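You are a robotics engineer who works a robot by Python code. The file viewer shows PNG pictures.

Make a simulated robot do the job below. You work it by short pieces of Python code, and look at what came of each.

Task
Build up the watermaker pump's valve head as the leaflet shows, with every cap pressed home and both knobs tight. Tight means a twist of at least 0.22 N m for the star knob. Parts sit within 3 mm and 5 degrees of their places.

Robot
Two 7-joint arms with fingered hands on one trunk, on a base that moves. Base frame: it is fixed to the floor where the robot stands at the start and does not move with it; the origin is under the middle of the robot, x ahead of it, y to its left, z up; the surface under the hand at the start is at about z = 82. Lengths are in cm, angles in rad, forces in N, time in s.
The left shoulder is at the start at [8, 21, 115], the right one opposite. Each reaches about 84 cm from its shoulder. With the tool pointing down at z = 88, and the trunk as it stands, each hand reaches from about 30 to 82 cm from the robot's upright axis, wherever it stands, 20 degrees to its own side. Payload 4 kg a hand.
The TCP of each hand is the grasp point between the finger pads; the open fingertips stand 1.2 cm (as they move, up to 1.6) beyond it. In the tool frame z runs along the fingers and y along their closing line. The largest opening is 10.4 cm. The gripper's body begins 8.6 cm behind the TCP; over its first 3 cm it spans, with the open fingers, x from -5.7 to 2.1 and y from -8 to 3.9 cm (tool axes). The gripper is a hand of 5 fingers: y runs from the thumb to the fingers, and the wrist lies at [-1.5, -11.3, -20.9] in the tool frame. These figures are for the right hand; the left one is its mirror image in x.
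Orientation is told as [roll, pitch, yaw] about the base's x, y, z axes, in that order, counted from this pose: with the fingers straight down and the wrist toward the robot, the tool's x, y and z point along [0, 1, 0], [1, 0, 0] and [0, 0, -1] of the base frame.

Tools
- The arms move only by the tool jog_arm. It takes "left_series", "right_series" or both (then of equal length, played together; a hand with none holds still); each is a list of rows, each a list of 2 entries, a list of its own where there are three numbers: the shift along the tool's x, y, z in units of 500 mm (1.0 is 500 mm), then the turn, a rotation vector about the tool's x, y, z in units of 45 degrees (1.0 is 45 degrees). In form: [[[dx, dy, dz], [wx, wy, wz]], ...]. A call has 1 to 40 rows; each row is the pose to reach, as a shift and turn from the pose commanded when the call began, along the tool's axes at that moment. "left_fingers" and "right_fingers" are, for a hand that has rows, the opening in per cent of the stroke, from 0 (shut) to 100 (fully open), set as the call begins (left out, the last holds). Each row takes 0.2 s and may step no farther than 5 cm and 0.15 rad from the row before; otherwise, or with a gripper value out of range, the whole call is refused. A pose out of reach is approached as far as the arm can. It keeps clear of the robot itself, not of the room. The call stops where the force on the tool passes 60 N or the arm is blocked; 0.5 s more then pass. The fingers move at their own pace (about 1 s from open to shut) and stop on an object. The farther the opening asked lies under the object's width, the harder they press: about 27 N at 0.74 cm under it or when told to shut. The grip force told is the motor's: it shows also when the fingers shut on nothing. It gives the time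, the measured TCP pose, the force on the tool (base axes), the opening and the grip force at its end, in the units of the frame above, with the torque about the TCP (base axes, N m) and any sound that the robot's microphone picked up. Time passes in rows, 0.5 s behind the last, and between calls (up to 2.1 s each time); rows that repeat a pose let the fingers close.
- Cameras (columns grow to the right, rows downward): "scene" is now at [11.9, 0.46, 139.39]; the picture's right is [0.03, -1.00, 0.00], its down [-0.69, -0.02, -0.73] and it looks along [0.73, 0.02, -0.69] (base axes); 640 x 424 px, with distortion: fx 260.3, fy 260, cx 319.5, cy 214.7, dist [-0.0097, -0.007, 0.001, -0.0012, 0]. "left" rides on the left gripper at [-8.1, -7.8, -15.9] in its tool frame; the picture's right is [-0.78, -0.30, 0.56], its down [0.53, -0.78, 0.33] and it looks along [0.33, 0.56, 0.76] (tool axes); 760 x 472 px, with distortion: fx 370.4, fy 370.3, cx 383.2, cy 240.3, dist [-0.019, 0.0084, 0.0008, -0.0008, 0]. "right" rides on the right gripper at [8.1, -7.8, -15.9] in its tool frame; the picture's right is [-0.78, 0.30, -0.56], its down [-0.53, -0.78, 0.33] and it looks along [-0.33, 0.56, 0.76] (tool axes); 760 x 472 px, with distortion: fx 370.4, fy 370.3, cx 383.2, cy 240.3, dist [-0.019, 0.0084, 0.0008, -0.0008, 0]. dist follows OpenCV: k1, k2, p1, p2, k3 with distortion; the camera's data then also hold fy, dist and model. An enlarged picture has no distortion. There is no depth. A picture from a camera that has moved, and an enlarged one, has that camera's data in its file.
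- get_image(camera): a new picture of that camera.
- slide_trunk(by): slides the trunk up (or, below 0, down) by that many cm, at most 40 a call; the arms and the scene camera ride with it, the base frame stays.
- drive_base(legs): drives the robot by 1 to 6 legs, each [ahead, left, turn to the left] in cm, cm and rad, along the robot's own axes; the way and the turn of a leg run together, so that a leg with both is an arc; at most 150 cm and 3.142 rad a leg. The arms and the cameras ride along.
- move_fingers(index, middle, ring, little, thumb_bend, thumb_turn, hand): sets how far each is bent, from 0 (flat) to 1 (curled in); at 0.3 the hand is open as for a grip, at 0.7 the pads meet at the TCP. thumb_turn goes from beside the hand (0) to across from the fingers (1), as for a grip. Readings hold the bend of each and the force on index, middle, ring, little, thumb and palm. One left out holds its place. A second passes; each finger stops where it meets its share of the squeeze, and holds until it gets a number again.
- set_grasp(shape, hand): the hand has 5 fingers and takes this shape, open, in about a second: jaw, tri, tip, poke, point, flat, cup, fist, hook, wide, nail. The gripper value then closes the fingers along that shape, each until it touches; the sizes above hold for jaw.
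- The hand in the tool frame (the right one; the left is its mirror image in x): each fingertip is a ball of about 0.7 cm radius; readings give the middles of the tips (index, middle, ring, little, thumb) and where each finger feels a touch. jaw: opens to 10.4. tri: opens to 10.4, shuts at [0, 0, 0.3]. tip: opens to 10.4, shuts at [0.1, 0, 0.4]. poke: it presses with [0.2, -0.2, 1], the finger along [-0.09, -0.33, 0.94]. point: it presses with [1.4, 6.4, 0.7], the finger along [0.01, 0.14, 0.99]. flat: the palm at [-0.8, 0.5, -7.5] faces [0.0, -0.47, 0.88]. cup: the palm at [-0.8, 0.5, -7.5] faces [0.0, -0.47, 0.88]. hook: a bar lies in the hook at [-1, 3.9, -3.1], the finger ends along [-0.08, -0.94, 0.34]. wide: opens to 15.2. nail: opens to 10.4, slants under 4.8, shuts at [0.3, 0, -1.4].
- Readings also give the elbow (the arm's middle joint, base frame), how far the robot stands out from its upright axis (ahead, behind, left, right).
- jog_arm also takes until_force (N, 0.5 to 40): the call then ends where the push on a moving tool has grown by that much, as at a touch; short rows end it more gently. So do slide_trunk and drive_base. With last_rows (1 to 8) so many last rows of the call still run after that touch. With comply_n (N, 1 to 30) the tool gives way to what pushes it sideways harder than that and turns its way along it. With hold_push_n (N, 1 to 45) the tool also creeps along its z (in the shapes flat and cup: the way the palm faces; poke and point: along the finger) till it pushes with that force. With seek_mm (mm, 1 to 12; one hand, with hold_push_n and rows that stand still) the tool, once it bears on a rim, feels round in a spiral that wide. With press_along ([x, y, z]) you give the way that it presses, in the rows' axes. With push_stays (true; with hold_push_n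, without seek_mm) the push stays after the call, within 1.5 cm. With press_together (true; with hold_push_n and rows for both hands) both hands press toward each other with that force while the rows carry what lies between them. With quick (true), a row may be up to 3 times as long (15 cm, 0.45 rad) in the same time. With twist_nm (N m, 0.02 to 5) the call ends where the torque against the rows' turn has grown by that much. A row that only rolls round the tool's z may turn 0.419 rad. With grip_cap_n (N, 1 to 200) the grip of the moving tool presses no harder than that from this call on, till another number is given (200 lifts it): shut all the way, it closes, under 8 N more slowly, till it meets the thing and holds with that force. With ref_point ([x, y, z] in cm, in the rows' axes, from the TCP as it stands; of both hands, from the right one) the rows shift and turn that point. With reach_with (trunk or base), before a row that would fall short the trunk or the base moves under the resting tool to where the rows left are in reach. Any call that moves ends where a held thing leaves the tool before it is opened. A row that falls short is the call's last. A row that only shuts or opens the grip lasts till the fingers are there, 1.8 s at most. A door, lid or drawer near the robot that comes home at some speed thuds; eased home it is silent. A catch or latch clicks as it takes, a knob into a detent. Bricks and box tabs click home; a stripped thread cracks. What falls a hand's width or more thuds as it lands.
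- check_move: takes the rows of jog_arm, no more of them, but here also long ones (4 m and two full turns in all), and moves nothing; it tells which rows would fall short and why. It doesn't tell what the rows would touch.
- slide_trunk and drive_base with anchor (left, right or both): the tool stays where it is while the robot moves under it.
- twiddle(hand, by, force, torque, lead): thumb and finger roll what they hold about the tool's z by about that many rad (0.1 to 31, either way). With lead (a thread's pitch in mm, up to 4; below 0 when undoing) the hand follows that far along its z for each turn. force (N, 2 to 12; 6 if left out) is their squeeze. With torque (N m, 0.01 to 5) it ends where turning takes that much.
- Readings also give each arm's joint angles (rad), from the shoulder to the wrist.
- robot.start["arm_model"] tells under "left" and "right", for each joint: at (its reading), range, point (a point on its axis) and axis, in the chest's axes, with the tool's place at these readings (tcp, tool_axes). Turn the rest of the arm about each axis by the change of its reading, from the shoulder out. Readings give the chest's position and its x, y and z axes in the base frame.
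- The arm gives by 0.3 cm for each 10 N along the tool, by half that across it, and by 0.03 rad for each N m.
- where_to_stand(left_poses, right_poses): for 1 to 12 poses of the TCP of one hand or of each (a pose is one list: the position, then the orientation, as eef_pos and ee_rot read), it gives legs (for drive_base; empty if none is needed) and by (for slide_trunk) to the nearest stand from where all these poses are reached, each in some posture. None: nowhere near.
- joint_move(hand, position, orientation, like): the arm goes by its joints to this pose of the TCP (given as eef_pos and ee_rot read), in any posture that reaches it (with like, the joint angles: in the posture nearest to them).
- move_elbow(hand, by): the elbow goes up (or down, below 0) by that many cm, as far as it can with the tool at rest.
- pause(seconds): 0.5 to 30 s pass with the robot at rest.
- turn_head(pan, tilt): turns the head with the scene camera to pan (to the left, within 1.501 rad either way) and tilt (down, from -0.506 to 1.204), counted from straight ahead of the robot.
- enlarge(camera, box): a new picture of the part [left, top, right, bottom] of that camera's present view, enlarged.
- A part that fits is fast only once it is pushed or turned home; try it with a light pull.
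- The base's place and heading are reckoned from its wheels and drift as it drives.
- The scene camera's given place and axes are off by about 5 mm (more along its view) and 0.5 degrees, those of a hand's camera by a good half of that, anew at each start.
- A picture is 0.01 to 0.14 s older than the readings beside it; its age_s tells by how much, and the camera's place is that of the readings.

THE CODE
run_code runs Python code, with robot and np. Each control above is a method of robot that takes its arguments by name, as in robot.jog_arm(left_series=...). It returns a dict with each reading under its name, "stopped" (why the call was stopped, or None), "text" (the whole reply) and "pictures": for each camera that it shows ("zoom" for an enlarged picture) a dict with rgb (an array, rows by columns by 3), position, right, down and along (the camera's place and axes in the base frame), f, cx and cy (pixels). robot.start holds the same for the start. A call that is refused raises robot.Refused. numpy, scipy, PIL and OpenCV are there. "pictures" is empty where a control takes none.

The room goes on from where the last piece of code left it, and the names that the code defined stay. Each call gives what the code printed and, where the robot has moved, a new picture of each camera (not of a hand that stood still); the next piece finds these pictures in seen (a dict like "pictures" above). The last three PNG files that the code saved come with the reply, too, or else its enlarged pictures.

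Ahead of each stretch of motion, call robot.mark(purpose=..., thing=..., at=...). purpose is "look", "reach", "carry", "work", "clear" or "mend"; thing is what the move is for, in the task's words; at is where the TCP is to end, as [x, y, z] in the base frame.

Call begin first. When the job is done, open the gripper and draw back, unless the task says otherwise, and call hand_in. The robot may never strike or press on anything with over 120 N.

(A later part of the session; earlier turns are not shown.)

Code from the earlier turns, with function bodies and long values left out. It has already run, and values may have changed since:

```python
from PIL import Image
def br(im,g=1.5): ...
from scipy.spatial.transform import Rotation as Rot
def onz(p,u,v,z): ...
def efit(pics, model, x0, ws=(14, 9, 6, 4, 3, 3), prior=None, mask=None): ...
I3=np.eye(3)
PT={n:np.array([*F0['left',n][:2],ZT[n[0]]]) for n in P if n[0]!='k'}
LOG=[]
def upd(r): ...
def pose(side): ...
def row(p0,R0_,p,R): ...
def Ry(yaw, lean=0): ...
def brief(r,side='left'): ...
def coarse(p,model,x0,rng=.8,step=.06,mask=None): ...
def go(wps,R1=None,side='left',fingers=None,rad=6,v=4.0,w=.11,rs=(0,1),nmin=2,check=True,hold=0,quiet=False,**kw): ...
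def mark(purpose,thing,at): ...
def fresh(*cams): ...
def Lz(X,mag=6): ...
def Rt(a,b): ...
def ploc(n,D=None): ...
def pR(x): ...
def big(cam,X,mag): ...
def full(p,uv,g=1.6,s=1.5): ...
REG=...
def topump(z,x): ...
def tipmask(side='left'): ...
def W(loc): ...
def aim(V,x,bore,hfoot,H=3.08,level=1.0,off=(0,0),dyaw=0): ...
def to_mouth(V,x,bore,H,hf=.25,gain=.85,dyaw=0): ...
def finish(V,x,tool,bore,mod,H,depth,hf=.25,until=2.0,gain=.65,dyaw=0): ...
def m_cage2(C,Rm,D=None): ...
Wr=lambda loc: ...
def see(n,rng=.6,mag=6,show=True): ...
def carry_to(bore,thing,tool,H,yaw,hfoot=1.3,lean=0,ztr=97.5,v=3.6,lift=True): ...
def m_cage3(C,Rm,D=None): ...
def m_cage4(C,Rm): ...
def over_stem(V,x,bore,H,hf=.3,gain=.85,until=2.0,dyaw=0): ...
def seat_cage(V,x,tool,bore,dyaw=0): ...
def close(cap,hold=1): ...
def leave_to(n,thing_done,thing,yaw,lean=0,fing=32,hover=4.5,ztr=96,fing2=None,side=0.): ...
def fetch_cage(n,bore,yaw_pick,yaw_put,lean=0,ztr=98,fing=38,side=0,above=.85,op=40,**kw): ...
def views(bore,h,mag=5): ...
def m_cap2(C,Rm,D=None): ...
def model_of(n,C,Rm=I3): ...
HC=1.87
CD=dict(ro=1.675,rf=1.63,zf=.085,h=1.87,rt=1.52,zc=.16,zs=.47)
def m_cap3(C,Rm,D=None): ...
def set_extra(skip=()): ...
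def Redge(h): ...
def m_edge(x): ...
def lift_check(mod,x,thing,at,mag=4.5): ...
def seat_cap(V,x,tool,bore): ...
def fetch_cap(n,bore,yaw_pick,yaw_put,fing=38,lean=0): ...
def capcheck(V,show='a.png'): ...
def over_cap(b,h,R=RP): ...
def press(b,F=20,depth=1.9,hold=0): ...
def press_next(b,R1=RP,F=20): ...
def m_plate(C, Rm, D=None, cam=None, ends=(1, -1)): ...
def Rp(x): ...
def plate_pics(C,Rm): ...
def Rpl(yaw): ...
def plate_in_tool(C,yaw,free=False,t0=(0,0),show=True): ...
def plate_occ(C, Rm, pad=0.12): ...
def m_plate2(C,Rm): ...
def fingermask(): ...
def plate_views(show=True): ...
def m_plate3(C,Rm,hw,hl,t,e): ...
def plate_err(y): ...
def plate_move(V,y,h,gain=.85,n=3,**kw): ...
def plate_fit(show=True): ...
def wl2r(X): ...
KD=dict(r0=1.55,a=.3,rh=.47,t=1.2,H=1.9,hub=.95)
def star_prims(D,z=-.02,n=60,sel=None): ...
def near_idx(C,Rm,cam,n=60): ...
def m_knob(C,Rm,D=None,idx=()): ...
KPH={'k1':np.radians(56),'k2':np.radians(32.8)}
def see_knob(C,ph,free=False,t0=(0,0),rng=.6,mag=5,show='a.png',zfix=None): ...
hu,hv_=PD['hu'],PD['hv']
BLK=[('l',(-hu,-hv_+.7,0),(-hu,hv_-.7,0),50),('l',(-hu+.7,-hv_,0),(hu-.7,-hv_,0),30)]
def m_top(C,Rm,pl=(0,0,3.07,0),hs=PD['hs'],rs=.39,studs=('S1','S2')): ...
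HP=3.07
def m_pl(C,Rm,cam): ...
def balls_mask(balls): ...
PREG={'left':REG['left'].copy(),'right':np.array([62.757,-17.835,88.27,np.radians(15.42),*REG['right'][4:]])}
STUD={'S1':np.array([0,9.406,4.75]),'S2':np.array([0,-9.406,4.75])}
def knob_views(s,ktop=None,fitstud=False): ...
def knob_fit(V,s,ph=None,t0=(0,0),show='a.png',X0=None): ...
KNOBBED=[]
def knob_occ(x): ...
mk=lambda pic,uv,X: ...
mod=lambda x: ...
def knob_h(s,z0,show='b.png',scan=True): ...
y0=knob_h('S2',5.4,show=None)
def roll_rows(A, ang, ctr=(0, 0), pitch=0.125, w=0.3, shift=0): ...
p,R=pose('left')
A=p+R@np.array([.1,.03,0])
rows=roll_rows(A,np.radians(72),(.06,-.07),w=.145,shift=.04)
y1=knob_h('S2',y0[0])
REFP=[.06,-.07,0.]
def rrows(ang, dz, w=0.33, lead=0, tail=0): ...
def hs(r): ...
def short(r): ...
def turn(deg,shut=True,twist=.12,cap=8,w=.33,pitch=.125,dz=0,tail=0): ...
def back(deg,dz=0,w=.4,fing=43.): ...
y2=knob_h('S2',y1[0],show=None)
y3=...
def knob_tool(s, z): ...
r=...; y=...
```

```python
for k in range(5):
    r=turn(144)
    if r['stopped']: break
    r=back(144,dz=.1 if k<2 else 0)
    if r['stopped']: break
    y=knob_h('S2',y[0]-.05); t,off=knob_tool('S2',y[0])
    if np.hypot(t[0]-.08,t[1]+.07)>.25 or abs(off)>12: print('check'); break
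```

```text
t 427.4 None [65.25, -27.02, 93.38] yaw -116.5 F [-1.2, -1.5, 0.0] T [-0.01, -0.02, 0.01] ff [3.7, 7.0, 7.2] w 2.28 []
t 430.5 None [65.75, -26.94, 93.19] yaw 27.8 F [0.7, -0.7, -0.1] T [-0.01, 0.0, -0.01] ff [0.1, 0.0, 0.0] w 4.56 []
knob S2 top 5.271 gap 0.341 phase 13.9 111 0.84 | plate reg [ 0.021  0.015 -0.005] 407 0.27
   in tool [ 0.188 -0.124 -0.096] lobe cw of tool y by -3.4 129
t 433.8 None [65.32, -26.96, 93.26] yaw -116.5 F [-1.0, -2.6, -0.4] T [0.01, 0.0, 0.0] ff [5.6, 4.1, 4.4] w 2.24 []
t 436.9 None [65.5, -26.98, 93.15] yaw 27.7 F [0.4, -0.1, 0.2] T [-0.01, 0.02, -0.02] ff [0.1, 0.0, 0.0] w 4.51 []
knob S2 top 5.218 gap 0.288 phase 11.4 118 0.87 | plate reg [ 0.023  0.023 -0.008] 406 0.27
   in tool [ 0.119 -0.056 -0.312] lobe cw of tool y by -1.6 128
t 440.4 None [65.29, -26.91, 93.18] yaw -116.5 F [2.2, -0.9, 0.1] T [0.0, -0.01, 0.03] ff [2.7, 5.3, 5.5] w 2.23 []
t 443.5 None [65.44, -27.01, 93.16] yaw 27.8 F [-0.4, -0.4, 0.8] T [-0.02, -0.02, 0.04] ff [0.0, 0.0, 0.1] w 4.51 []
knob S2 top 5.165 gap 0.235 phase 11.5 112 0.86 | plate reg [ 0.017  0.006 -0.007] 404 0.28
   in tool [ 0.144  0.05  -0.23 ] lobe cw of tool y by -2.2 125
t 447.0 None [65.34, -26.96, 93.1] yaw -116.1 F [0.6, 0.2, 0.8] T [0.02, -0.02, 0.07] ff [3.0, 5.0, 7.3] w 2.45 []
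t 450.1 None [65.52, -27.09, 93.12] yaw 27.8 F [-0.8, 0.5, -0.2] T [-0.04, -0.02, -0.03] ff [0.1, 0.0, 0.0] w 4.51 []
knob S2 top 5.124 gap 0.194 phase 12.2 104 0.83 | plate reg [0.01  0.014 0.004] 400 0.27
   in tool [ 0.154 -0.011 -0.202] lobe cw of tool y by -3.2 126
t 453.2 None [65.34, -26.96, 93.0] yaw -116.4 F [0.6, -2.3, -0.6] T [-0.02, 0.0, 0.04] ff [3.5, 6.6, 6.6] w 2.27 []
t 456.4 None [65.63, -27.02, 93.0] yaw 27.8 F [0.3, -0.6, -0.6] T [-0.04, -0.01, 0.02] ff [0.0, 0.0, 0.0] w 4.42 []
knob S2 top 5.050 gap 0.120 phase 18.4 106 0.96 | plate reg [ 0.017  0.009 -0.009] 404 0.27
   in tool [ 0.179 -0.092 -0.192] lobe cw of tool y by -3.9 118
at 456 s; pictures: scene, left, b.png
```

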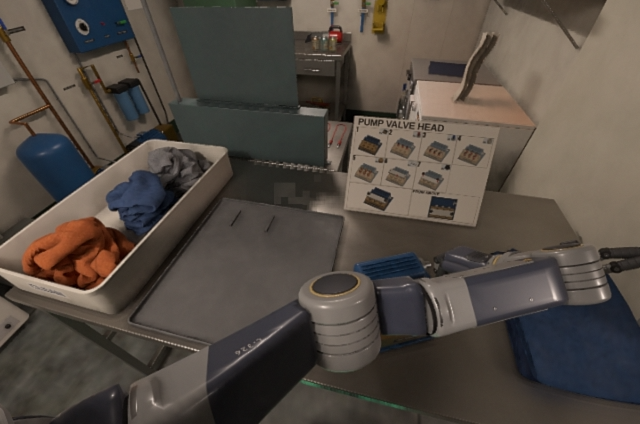

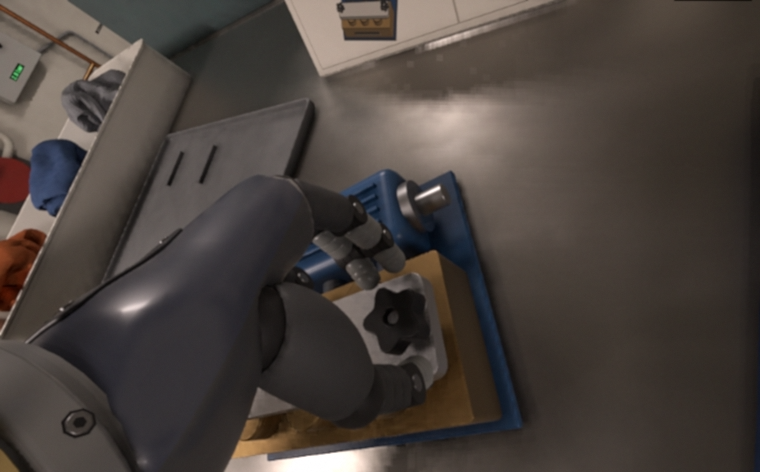

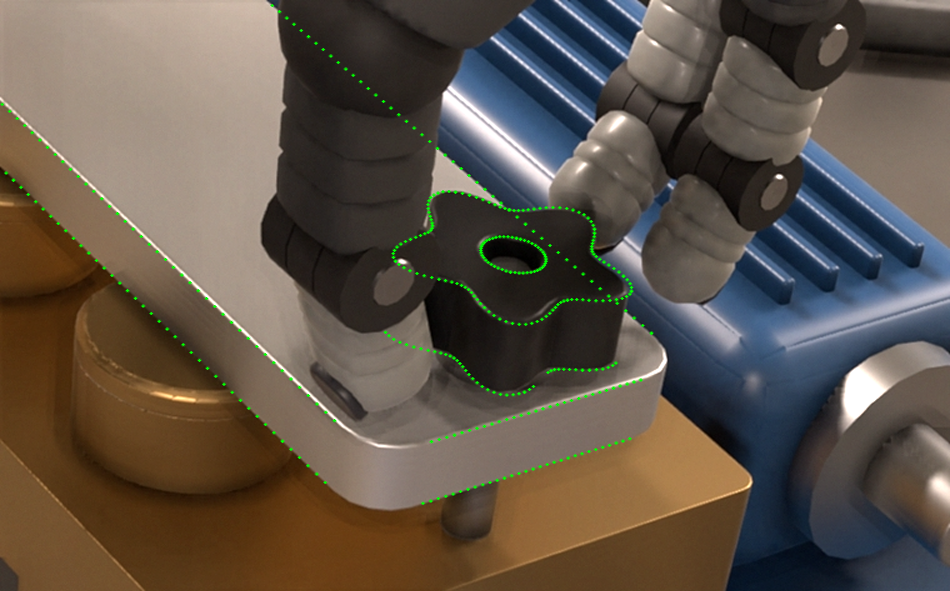

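```python
for k in range(4):
    r=turn(144,w=.26,twist=.11,cap=10)
    if r['stopped'] or abs(r['left_wrist_torque'][2])>.1: break
    r=back(144)
    if r['stopped']: break
    y=knob_h('S2',y[0]-.05); t,off=knob_tool('S2',y[0])
    if np.hypot(t[0]-.08,t[1]+.07)>.25 or abs(off)>12 or y[0]<4.88: print('check'); break
print(r['text'])
```

```text
t 459.9 None [65.23, -27.02, 92.83] yaw -116.2 F [-0.6, -1.5, 1.5] T [0.04, 0.02, -0.02] ff [6.6, 3.6, 7.3] w 2.1 []
t 463.0 None [65.53, -26.97, 93.11] yaw 27.4 F [0.4, -0.3, 0.4] T [0.0, -0.01, 0.02] ff [0.0, 0.2, 0.0] w 4.65 []
knob S2 top 4.989 gap 0.059 phase 12.7 110 0.96 | plate reg [ 0.006  0.005 -0.002] 398 0.30
   in tool [ 0.114 -0.039 -0.22 ] lobe cw of tool y by -2.8 128
t 466.6 None [65.21, -27.06, 92.97] yaw -116.4 F [1.1, 0.1, -0.3] T [-0.06, 0.0, 0.07] ff [2.4, 7.2, 8.1] w 2.46 []
t 469.8 None [65.55, -26.91, 92.79] yaw 27.7 F [-0.2, -1.3, 0.6] T [-0.01, 0.02, -0.01] ff [0.1, 0.0, 0.0] w 4.41 []
knob S2 top 4.955 gap 0.025 phase 19.2 96 0.82 | plate reg [-0.01  -0.074  0.06 ] 398 0.30
   in tool [ 0.13  -0.064 -0.331] lobe cw of tool y by -3.6 128
t 473.5 None [65.2, -26.89, 92.96] yaw -116.1 F [0.7, -1.5, -0.9] T [-0.01, 0.0, 0.03] ff [3.6, 7.4, 7.2] w 2.22 ['heard: pop']
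t 476.6 None [65.49, -27.14, 92.85] yaw 27.7 F [-0.2, -0.6, 0.7] T [-0.03, 0.02, 0.01] ff [0.0, 0.0, 0.1] w 4.51 ['heard: snap']
knob S2 top 4.871 gap -0.059 phase 13.9 77 0.99 | plate reg [-0.158 -0.687  0.543] 407 0.53
   in tool [ 0.15  -0.01  -0.205] lobe cw of tool y by -4.1 132
check
t: 476.6
left_eef_pos: [65.49, -27.14, 92.85]
left_ee_rot: [-0.003, 0.003, 0.484]
left_wrist_force: [-0.2, -0.6, 0.7]
left_wrist_torque: [-0.03, 0.02, 0.01]
left_width: 4.51
left_grasp_force: 0.0
left_shape: tri
left_bend: [0.53, 0.52, 0.95, 0.96, 0.52, 1.0]
left_finger forces: [0.0, 0.0, 0.1, 0.0, 0.1, 0.1]
left_fingertips: [[-0.88, 2.89, 0.42], [0.84, 3.03, 0.43], [2.46, -0.68, -5.59], [3.65, -0.8, -6.18], [0.04, -3.05, 0.27]]
left_joint angles: [-0.942, 1.353, -0.998, 0.49, 0.332, -1.763, 1.74]
left_elbow: [49.33, -1.01, 111.03]
right_eef_pos: [59.28, -50.41, 100.97]
right_ee_rot: [0.413, -0.313, 0.795]
right_wrist_force: [-0.6, 0.6, -0.2]
right_wrist_torque: [-0.02, 0.01, -0.01]
right_width: 10.36
right_grasp_force: 0.1
right_shape: jaw
right_bend: [0.3, 0.3, 0.3, 0.3, 0.3, 0.97]
right_finger forces: [0.0, 0.0, 0.0, 0.0, 0.1, 0.1]
right_fingertips: [[0.54, 5.81, 0.25], [-1.05, 5.89, 0.41], [-2.93, 5.86, 0.03], [-4.31, 5.76, -1.92], [-0.04, -5.9, 0.16]]
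right_joint angles: [1.504, 1.347, -1.196, 0.817, 2.187, -1.927, -1.199]
right_elbow: [31.54, -49.83, 111.17]
left joints allow a turn about the tool's z of: [2.793, -0.175]
trunk travel left (down, up): [-56.3, 27.7]
robot x, y, heading: [22.6, -0.09, 0.008]
stands out: [48.1, 27.0, 29.7, 75.3]
chest position: [23.12, -0.19, 118.62]
chest axes: [[1.0, 0.0098, -0.002], [-0.0098, 0.9999, 0.0027], [0.002, -0.0027, 1.0]]
head pan, tilt: [0.035, 0.752]
heard: snap
at 477 s; pictures: scene, b.png
```

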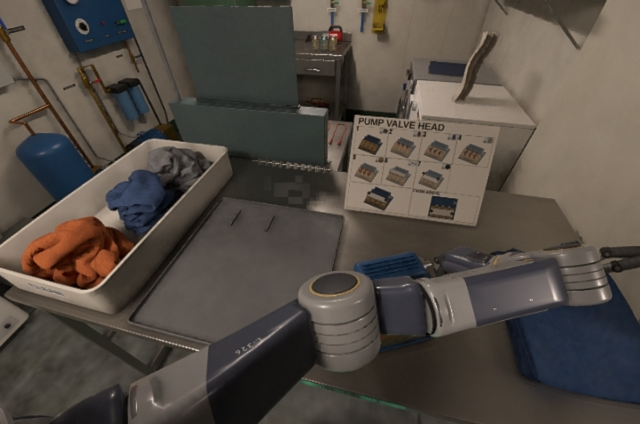

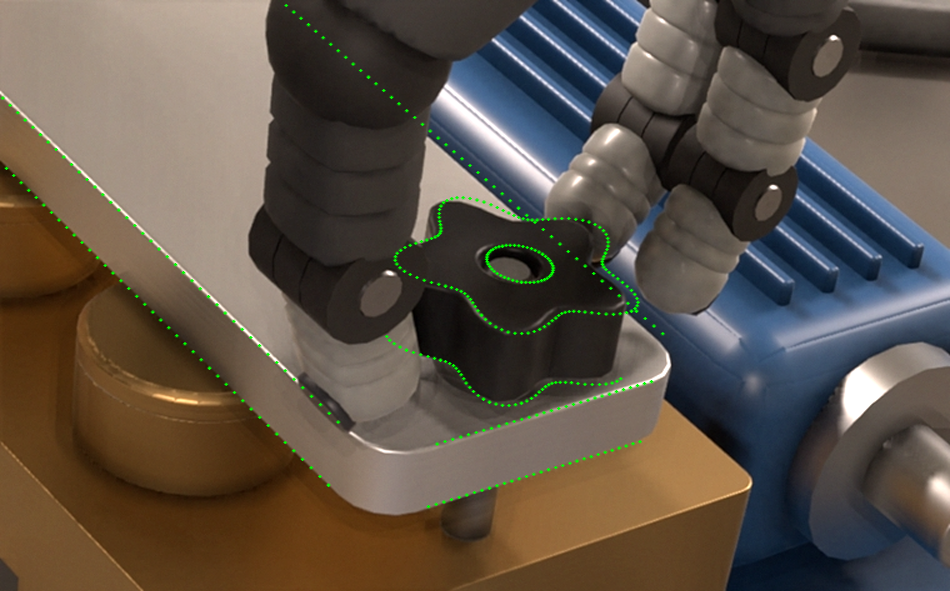

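```python
fresh('right','left')
r_=big('right',Wr([0,0,2.]),2.8); rv=big('right',Wr([-2,-6,1.5]),6); rv1=big('right',Wr([-2,5,2]),6)
Image.fromarray(br(r_['rgb']) if False else np.clip((r_['rgb']/255.)**.7*290,0,255).astype(np.uint8)).resize((1368,850),Image.LANCZOS).save('a.png')
Image.fromarray(np.clip((np.vstack([rv['rgb'],rv1['rgb']])/255.)**.7*290,0,255).astype(np.uint8)).resize((1064,1322),Image.LANCZOS).save('b.png')
a=Lz(W([-3,-2,1.5]),1.8); Image.fromarray(np.clip((a['rgb']/255.)**.7*290,0,255).astype(np.uint8)).resize((1368,850),Image.LANCZOS).save('c.png')
for r in LOG[-8:]: print(r['t'],hs(r))
```

```text
453.2 []
456.4 []
459.9 []
463.0 []
466.6 []
469.8 []
473.5 ['heard: pop']
476.6 ['heard: snap']
at 477 s; pictures: a.png, b.png, c.png
```

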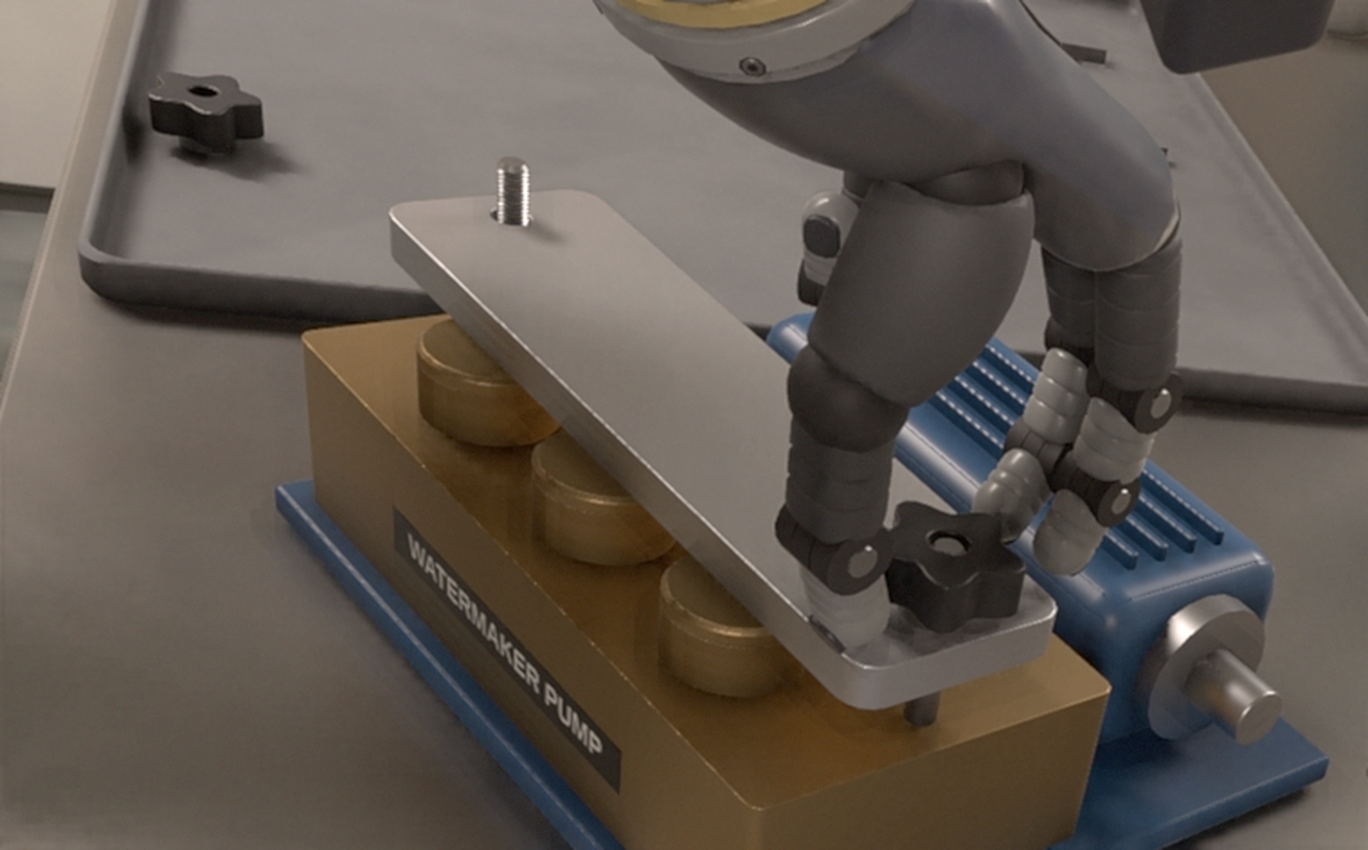

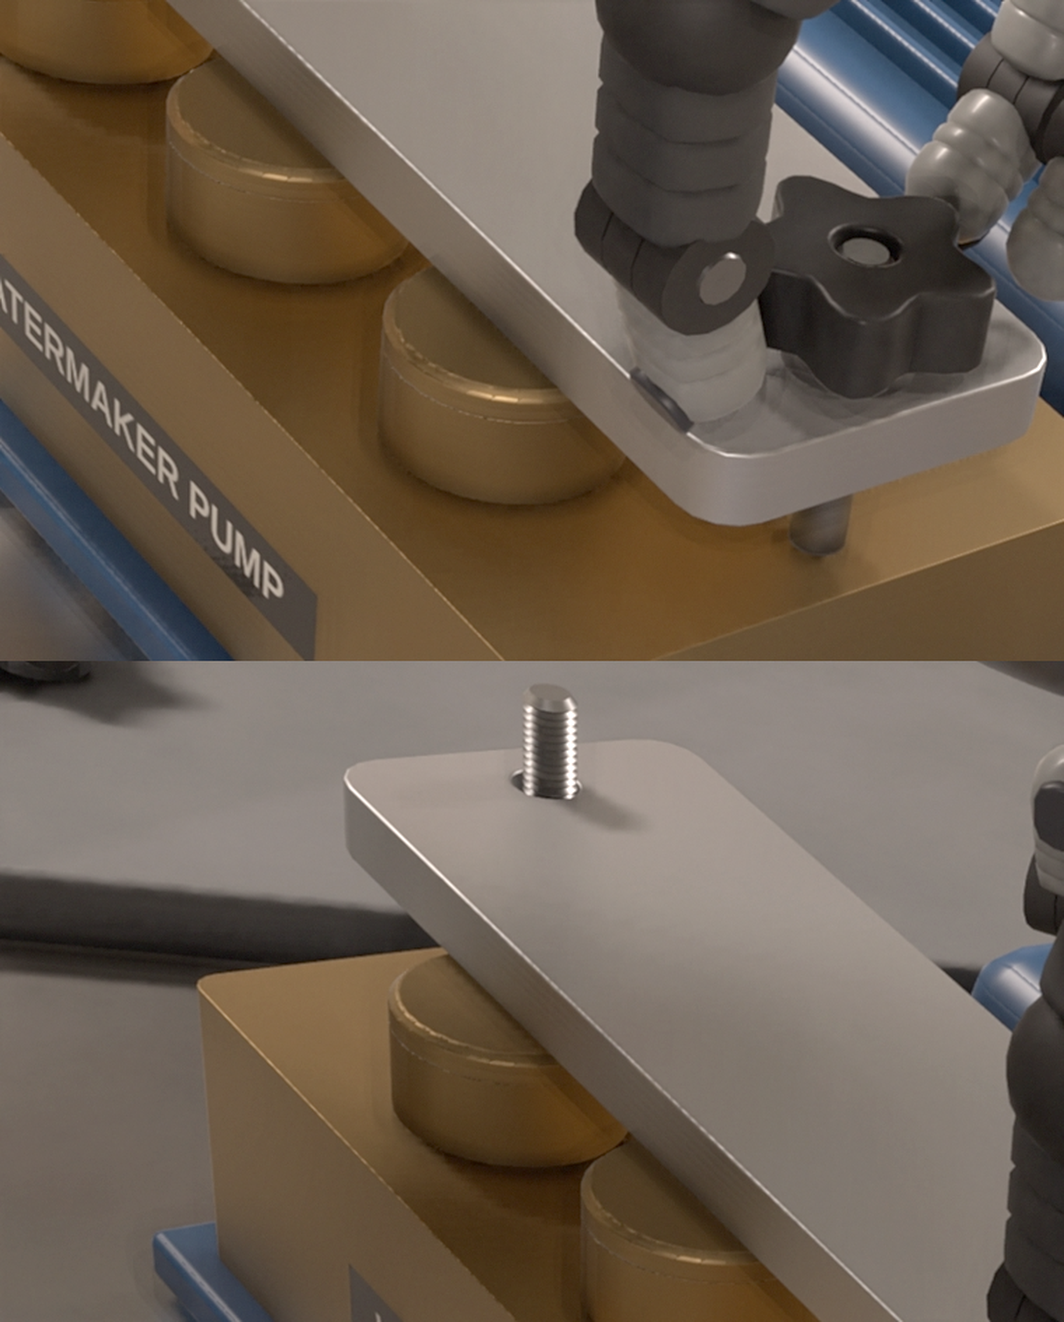

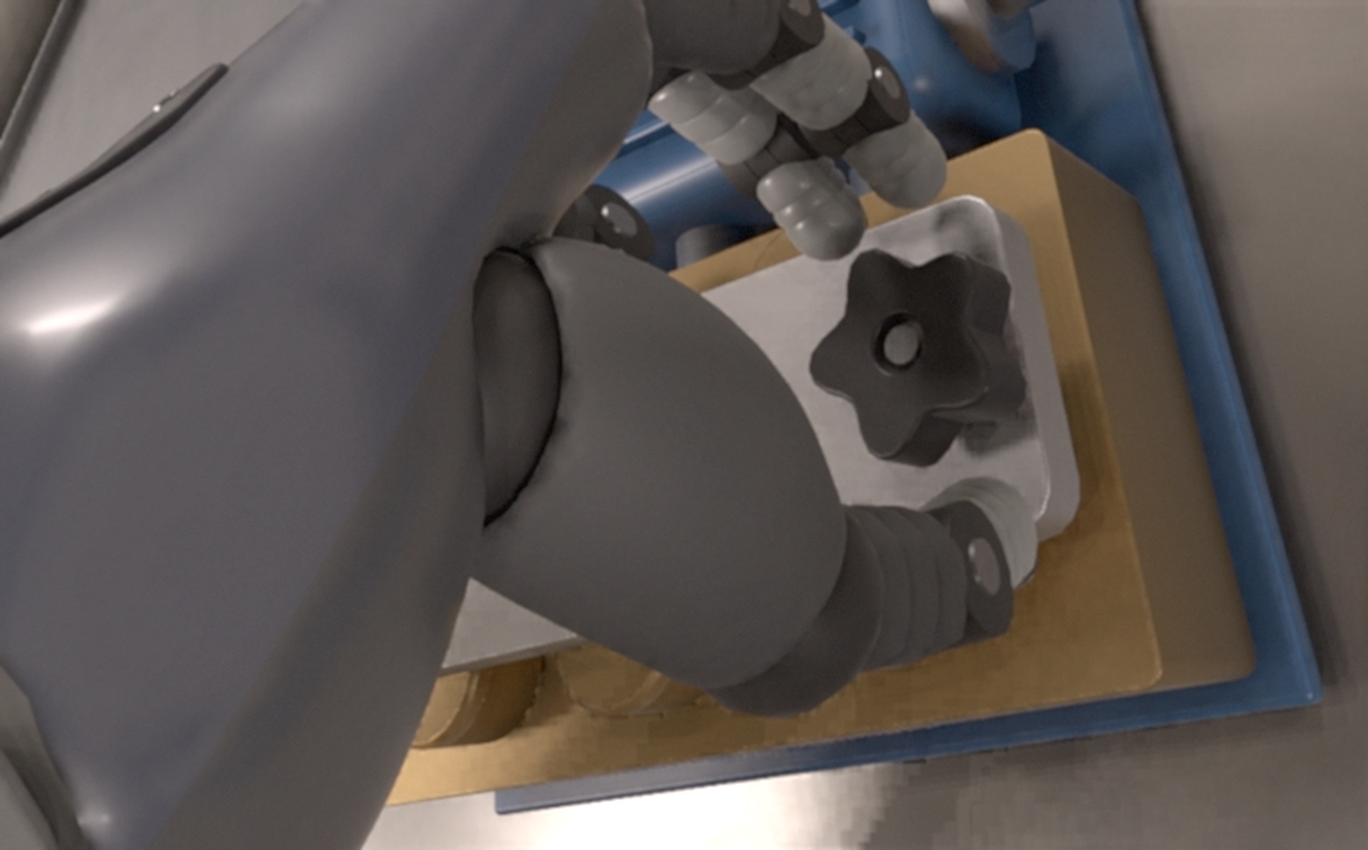

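```python
def side_state(show=True,y0=None):
    fresh('right'); xp=np.array([62.757,-17.835,88.27,np.radians(15.42),*REG['right'][4:]])
    r_=big('right',Wr([0,0,2.]),2.8); rv=big('right',Wr([-2,-6,1.5]),6); rv1=big('right',Wr([-2,5,2]),6)
    fm=fingermask(); T=lambda X:(X-xp[:3])@pR(xp)@pR(REG['left']).T+REG['left'][:3]
    km=balls_mask([(W(ploc(q)+[0,0,z]),1.9) for q in KNOBBED for z in (4.0,4.7)]+[(W(ploc(q)+[0,0,z]),.5) for q in ('S1','S2') for z in (3.4,3.9,4.4,4.7)])
    mk=lambda pic,uv,X: fm(dict(position=T(np.array(pic['position']))),uv,T(X))&km(dict(position=T(np.array(pic['position']))),uv,T(X))
    B=BLK+[('l',(-hu+.5,hv_,0),(-hu+2.2,hv_,0),12),('l',(hu,-hv_+.5,0),(hu,-hv_+2.2,0),12)]
    x,ir=efit([r_,rv,rv1],lambda x:[(B,x[:3],pR([*x[:4],*xp[4:]]))],xp[:4],ws=(6,4,3,2.5),mask=mk,prior=lambda x:(x[:3]-xp[:3])/.05); x=np.array([*x,*xp[4:]])
    print('block',x[:3]-xp[:3],ir['inl'],'%.2f'%ir['med'])
    P=[topump(q,x) for q in (r_,rv,rv1)]
    m2=lambda pic,uv,X: fm(dict(position=W(pic['position'])),uv,X@pR(REG['left']).T+REG['left'][:3])&km(dict(position=W(pic['position'])),uv,X@pR(REG['left']).T+REG['left'][:3])
    pr=m_pl(np.zeros(3),I3,P[0]['position']); best=[]
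    for tx in (0,.012,.024):
        y,inf=efit(P,lambda y:[(pr,np.array([y[0],0.07,y[1]]),Rt(y[3],y[4])@Rpl(y[2]))],[0,HP+tx*6.5,0,tx,0],ws=(12,10,8,6,4,3,2.5),mask=m2); best.append((inf['inl']-50*inf['med'],y,inf))
    best.sort(key=lambda t:-t[0]); _,y,inf=best[0]
    print('plate u %.3f z %.3f yaw/tx/ty'%(y[0],y[1]),np.degrees(y[2:]),'top at S1 %.3f S2 %.3f'%(y[1]+9.48*y[3],y[1]-9.48*y[3]),inf['inl'],'%.2f'%inf['med'])
    uvs=[[inf['uv'][i],ir['uv'][i]] for i in range(3)]
    for b in ('B1','B2','B3'):
        o=P[0]['position'][:2]-ploc(b)[:2]; a0=np.arctan2(o[1],o[0])
        mod=lambda c:[([('c',-CD['zf'],CD['rf'],(1.2,2.0)),('s',-1.5,-.4,CD['ro']),('c',-CD['h'],CD['ro'],'near')][1:]+[('l',(CD['rf']*np.cos(t),CD['rf']*np.sin(t),-CD['zf']),(CD['rf']*np.cos(t+.04),CD['rf']*np.sin(t+.04),-CD['zf']),2) for t in a0-np.arange(1.5,2.4,.08)],ploc(b)+c,I3)]
        c,ic=efit(P[1:],mod,[0,0,HC],ws=(5,4,3,2.5),mask=m2,prior=lambda c:c[:2]/.05); print(b,c,ic['inl'],'%.2f'%ic['med'])
        uvs[1].append(ic['uv'][0]); uvs[2].append(ic['uv'][1])
    if show: Image.fromarray(np.vstack([full(P[1],np.vstack(uvs[1]),s=1.3,g=1.6),full(P[2],np.vstack(uvs[2]),s=1.3,g=1.6)])).save('b.png')
    return y
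KNOBBED=['S2']
ys=side_state()
```

```text
block [ 0.041 -0.015  0.026] 171 0.39
plate u -0.040 z 3.147 yaw/tx/ty [-0.016  0.728  0.298] top at S1 3.268 S2 3.027 621 0.25
B1 [0.001 0.04  1.912] 63 0.28
B2 [0.02  0.135 1.828] 88 0.49
B3 [0.007 0.084 1.846] 52 0.40
at 477 s; pictures: b.png
```

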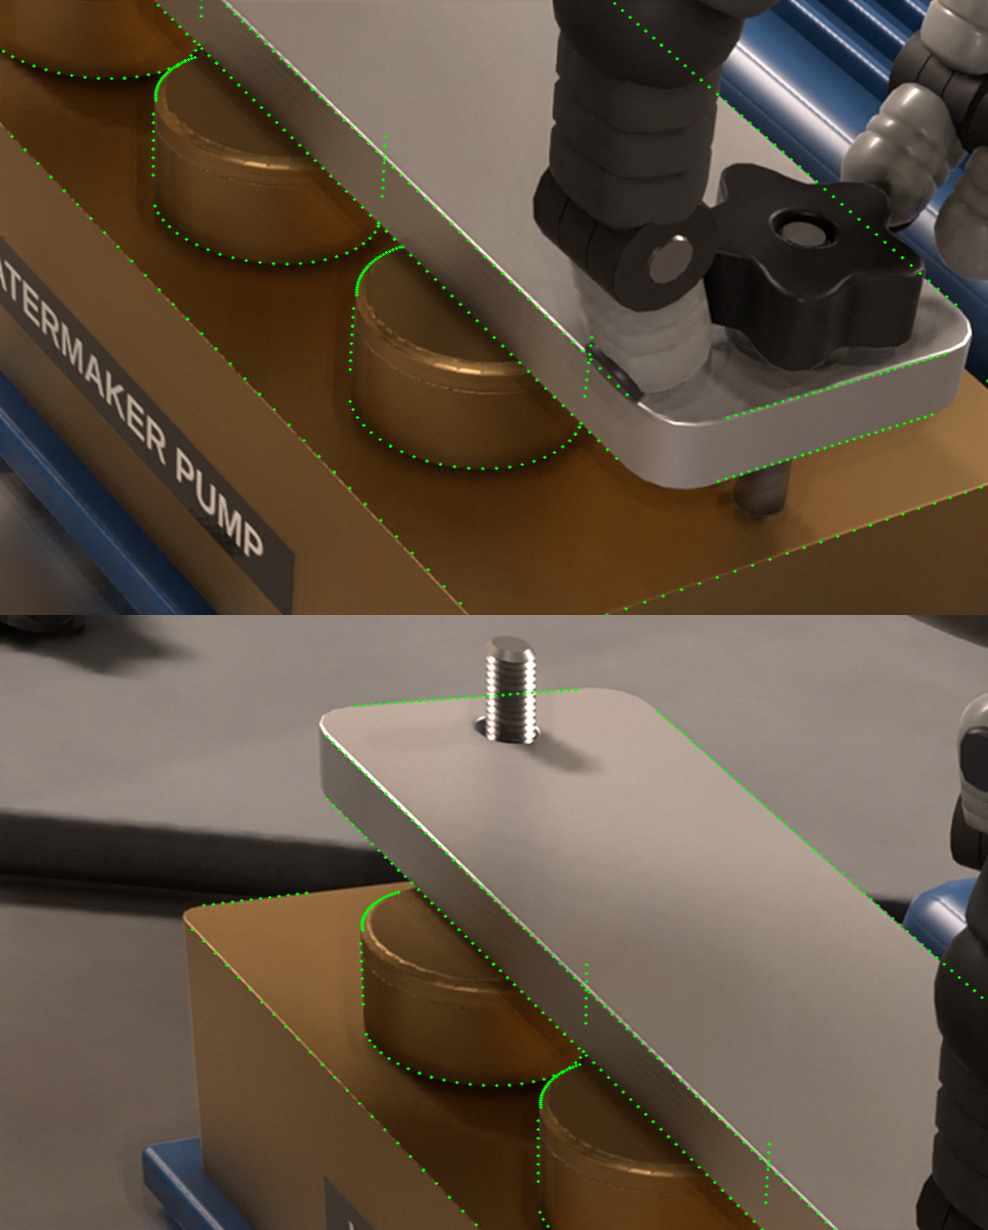

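```python
print([(r['t'],hs(r)) for r in LOG if hs(r)][-6:])
p,R=pose('left'); mark('mend','star knob',p)
r=upd(robot.jog_arm(left_series=rrows(np.radians(140),0,.4),ref_point=REFP)); short(r)
r=upd(robot.jog_arm(left_series=rrows(-np.radians(80),-.03,.22,lead=1),ref_point=REFP,left_fingers=0.,grip_cap_n=10)); short(r)
ys=side_state()
```

```text
[(346.7, ['heard: snap']), (350.6, ['heard: snap']), (354.2, ['heard: snap']), (358.2, ['heard: snap']), (473.5, ['heard: pop']), (476.6, ['heard: snap'])]
t 478.8 None [65.33, -26.96, 92.82] yaw -112.4 F [-0.2, -1.1, 0.2] T [0.01, -0.01, 0.04] ff [0.0, 0.1, 0.0] w 4.48 []
t 481.7 None [65.47, -27.02, 92.83] yaw -32.1 F [0.5, -3.9, -0.3] T [-0.02, 0.04, -0.03] ff [6.2, 4.6, 5.0] w 2.33 []
block [ 0.002 -0.016 -0.004] 191 0.30
plate u 0.009 z 3.077 yaw/tx/ty [0.079 0.098 0.015] top at S1 3.094 S2 3.061 586 0.23
B1 [ 0.004 -0.006  1.941] 69 0.30
B2 [0.034 0.054 1.888] 87 0.41
B3 [0.047 0.007 1.896] 49 0.42
at 482 s; pictures: scene, left, b.png
```

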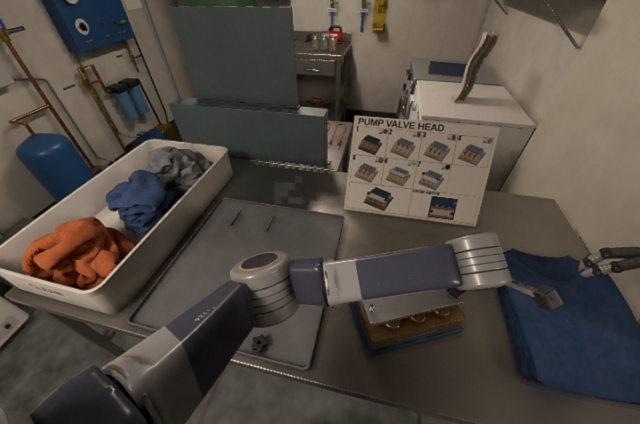

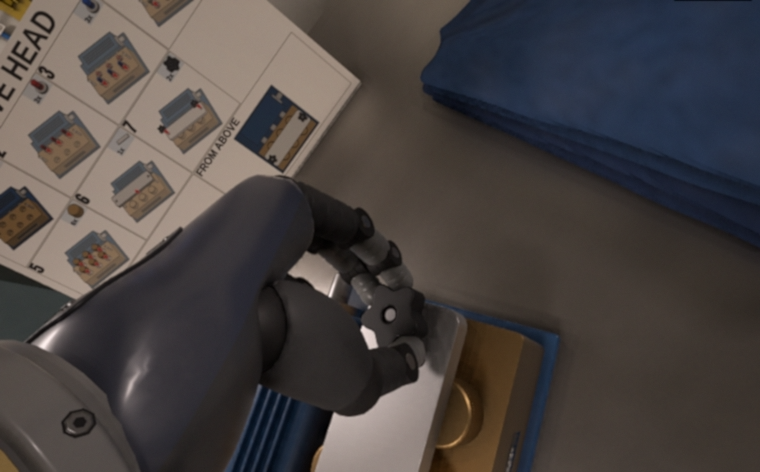

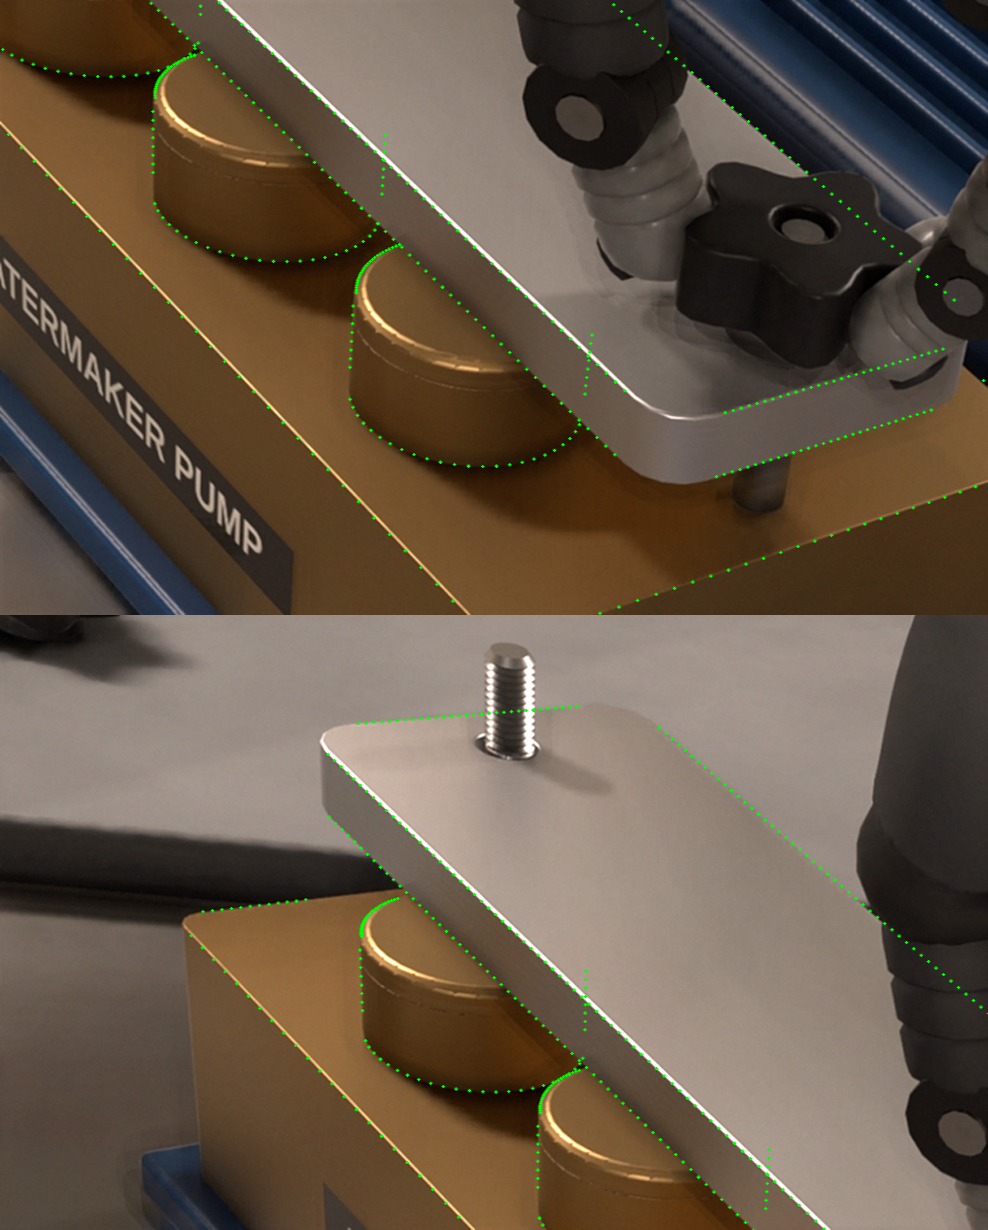

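```python
PT['k1']=np.array([55.3,14.45,84.46])
p,R=pose('left')
mark('clear','star knob',p+[0,0,2.5])
r=upd(robot.jog_arm(left_series=[row(p,R,p+[0,0,z],R) for z in (0,.15,1.1,2.6)],left_fingers=42.)); short(r)
assert not r['stopped']
p,R=pose('left'); mark('reach','star knob',PT['k1']); hv=PT['k1']+[0,0,4.0]
r=go([[p[0],p[1],97],[p[0]+(hv[0]-p[0])*.6,p[1]+(hv[1]-p[1])*.6,97],[hv[0],hv[1],93],hv],Ry(56-144),rad=8,rs=(.08,.95))
xk,tk=see_knob(PT['k1'],KPH['k1'])
```

```text
t 483.8 None [65.38, -26.95, 95.45] yaw -32.4 F [-0.2, -0.7, 0.0] T [0.01, -0.02, -0.01] ff [0.0, 0.1, 0.0] w 4.4 []
t 487.4 stopped None | eef_pos [55.22, 14.36, 88.76] ee_rot [-0.001, 0.01, -1.535] wrist_force [1.1, -0.4, -0.4] wrist_torque [-0.02, -0.03, -0.01] width 4.4 grasp_force 0.1 finger forces [0.1, 0.0, 0.1, 0.1, 0.0, 0.0]
    left joints allow a turn about the tool's z of: [3.142, -2.094]
knob [55.618 14.505 84.167] [55.986  0.     0.   ] 162 / 210 0.51 tool [ 0.407 -0.084  4.593] lobe off tool y -0.1
at 487 s; pictures: scene, left, a.png
```

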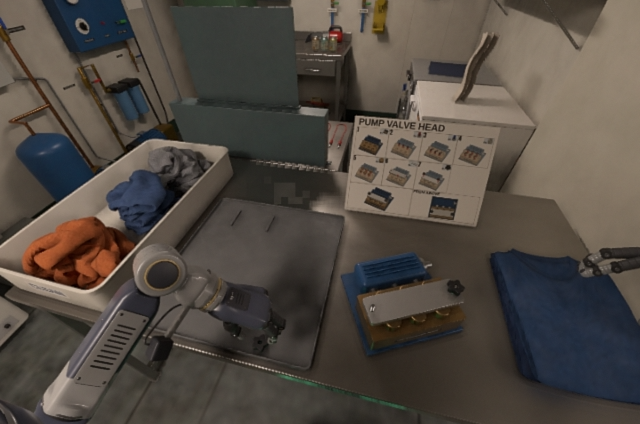

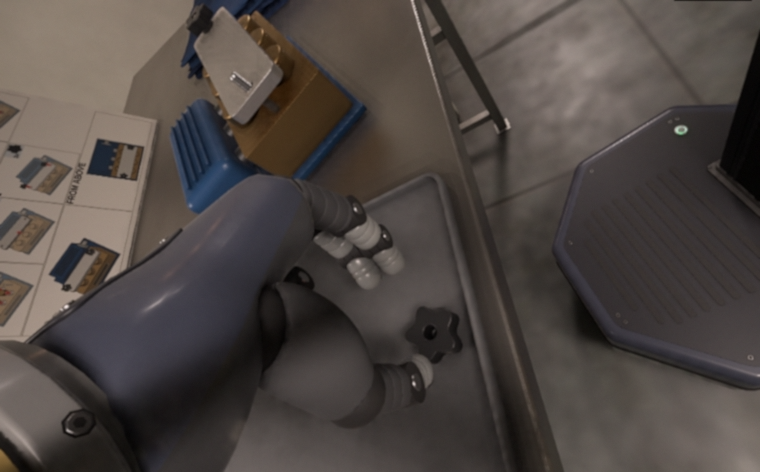

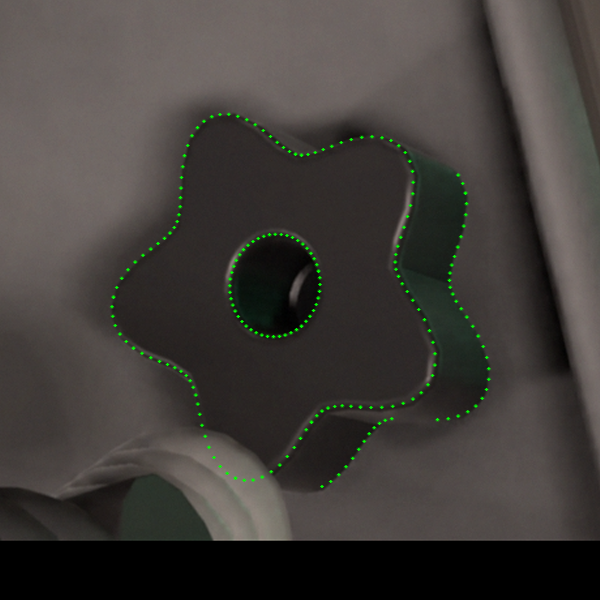

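```python
pic=Lz(xk[:3],1.5); Image.fromarray(pic['rgb']).save('b.png')
lp=robot.get_image(camera='left')['pictures']['left']
for uv in ((452,250),(465,305),(478,365),(488,410)): print(onz(lp,*uv,83.7)-xk[:3])
p,R=pose('left'); TK=np.array([0.05,-0.08,-0.15]); R1=Ry(np.degrees(xk[3])-144)
rim=np.array([onz(lp,*uv,83.7) for uv in ((452,250),(488,410))]); d=rim[1]-rim[0]; d/=np.linalg.norm(d); nrm=np.array([d[1],-d[0],0]); nrm*=np.sign(nrm@(xk[:3]-rim[0]))
tg=xk[:3]-R1@TK; cl=[nrm@(tg+R1@np.array(f)-rim[0])-.8 for f in ([-.9,2.7,.4],[0,-2.8,.3],[0,-3.6,-.8])]; print('clearance',cl)
if min(cl)>.3:
    r=go([tg],R1,fingers=38,v=1.6)
    xk,tk=see_knob(xk[:3],xk[3],rng=.4)
```

```text
[-3.482 -3.887 -0.467]
[-2.79  -0.211 -0.467]
[-2.078  3.227 -0.467]
[-1.621  5.513 -0.467]
clearance [np.float64(1.5697623871861055), np.float64(1.1919582278502185), np.float64(1.0095443343353538)]
t 488.7 stopped None | eef_pos [55.55, 14.38, 83.97] ee_rot [-0.003, -0.007, -1.539] wrist_force [-0.8, -0.3, -0.5] wrist_torque [0.03, -0.03, 0.02] width 4.01 grasp_force 0.0 finger forces [0.0, 0.0, 0.0, 0.0, 0.1, 0.1]
    left joints allow a turn about the tool's z of: [3.142, -2.443]
knob [55.671 14.41  84.132] [55.72  0.    0.  ] 174 / 212 0.51 tool [ 0.121 -0.025 -0.163] lobe off tool y -0.1
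at 489 s; pictures: scene, left, b.png, a.png
```

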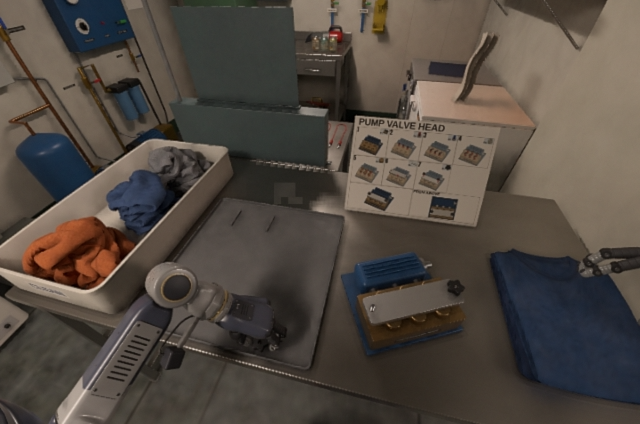

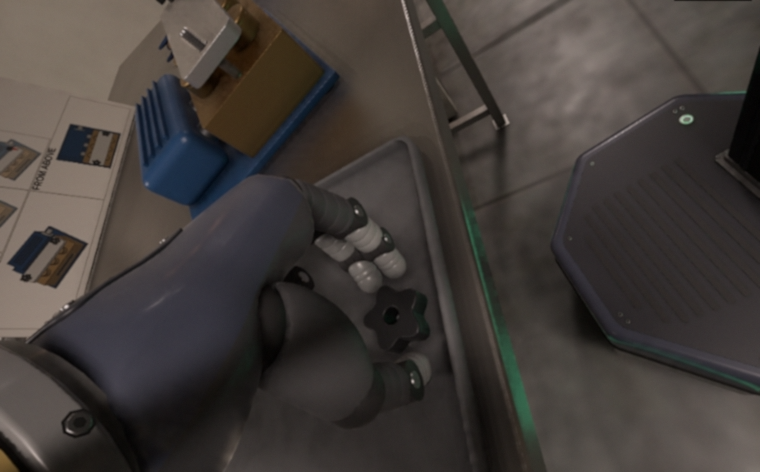

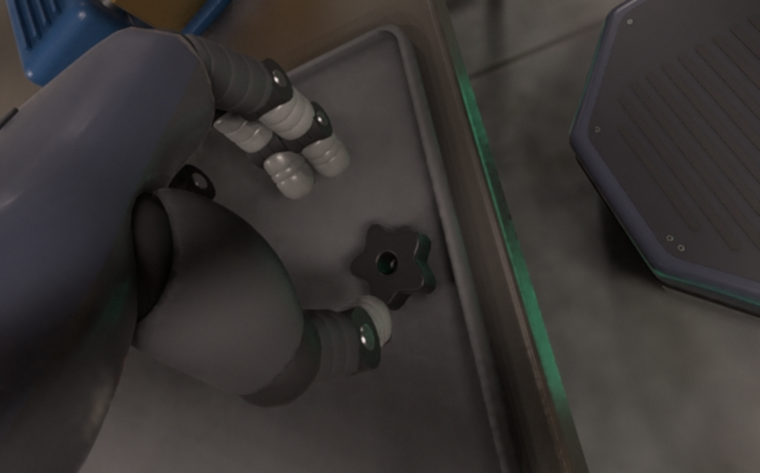

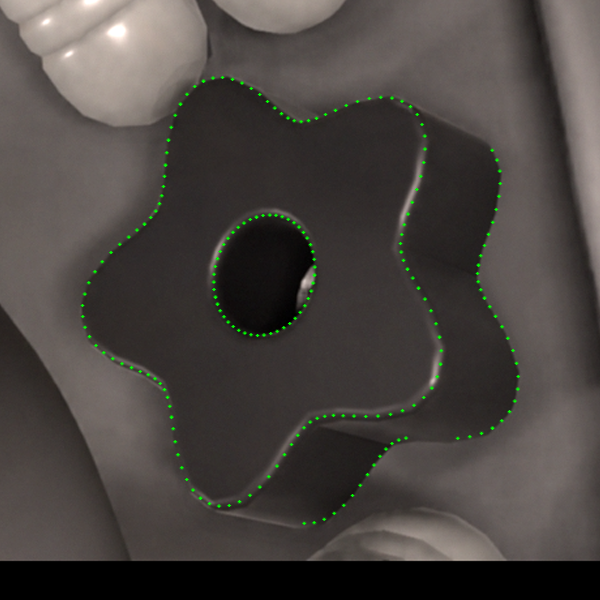

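```python
r=close(8,hold=1)
xk,tk=see_knob(xk[:3],xk[3],rng=.4,free=True,show=None)
ok=r['left_grasp_force']>5 and abs(tk[2]+.15)<.3 and np.hypot(tk[0],tk[1]+.08)<.3
if ok:
    p,R=pose('left'); TK=np.array([.07,-.08,-.15]); R1=Ry(36)
    tg=W(ploc('S1')+[0,0,4.8+1.8+KD['H']])-R1@TK
    mark('carry','star knob',tg-[0,0,3.0])
    mid=p+(tg-p)*.45
    r=go([[p[0],p[1],91],[mid[0],mid[1],97.6],[tg[0],tg[1],97.6],tg],R1,rad=6,v=3.0,w=.14,rs=(.1,.92))
    print([r['left_fingertips'][i] for i in (0,1,4)],r.get('left_touch'))
    STUD['S1']=np.array([.05,9.38,4.8])
    V=knob_views('S1'); xk,foot,tool=knob_fit(V,'S1')
```

```text
t 491.1 stopped None | eef_pos [55.59, 14.41, 83.95] ee_rot [-0.003, -0.007, -1.539] wrist_force [-0.7, 0.0, 3.6] wrist_torque [-0.03, -0.06, 0.01] width 2.11 grasp_force 7.8 finger forces [4.7, 5.2, 0.0, 0.0, 8.2, 0.0]
    left joints allow a turn about the tool's z of: [3.142, -2.443]
[[-0.93, 1.79, 0.43], [0.94, 1.72, 0.35], [-0.06, -2.09, 0.35]] [[-0.41, 1.54, 0.4], [0.54, 1.53, 0.4], None, None, [0.0, -1.53, 0.27]]
knob [55.702 14.39  84.14 ] [57.415  0.621 -0.107] 154 / 212 0.53 tool [ 0.111  0.025 -0.19 ] lobe off tool y 1.6
t 496.8 stopped None | eef_pos [60.64, -9.08, 96.61] ee_rot [0.003, -0.003, 0.631] wrist_force [0.3, 0.3, 0.3] wrist_torque [0.02, 0.0, 0.0] width 2.34 grasp_force 7.9 finger forces [4.2, 6.0, 0.0, 0.0, 8.4, 0.0]
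    left joints allow a turn about the tool's z of: [4.887, -0.873]
[[-0.94, 1.73, 0.47], [0.94, 1.72, 0.35], [-0.06, -2.09, 0.35]] [[-0.47, 1.52, 0.41], [0.54, 1.52, 0.36], None, None, [0.01, -1.43, 0.27]]
left reg [ 22.709  96.715 131.404] 194.92 0 nan
right reg [ 62.707 -17.834  88.326] 15.32 400 0.29
views disagree [ -9.425 111.946 -34.251] [ -9.925 111.446 -34.251] [0.2057460104926537, 0.20574601049265626]
top [ -9.386 102.753 -38.768] foot [ -9.341 102.806 -40.627] ph -158.4 tilt [ 1.639 -1.408] 99 / 336 0.92 tool [ 0.024 -0.117 -0.433]
at 497 s; pictures: scene, left, a.png
```

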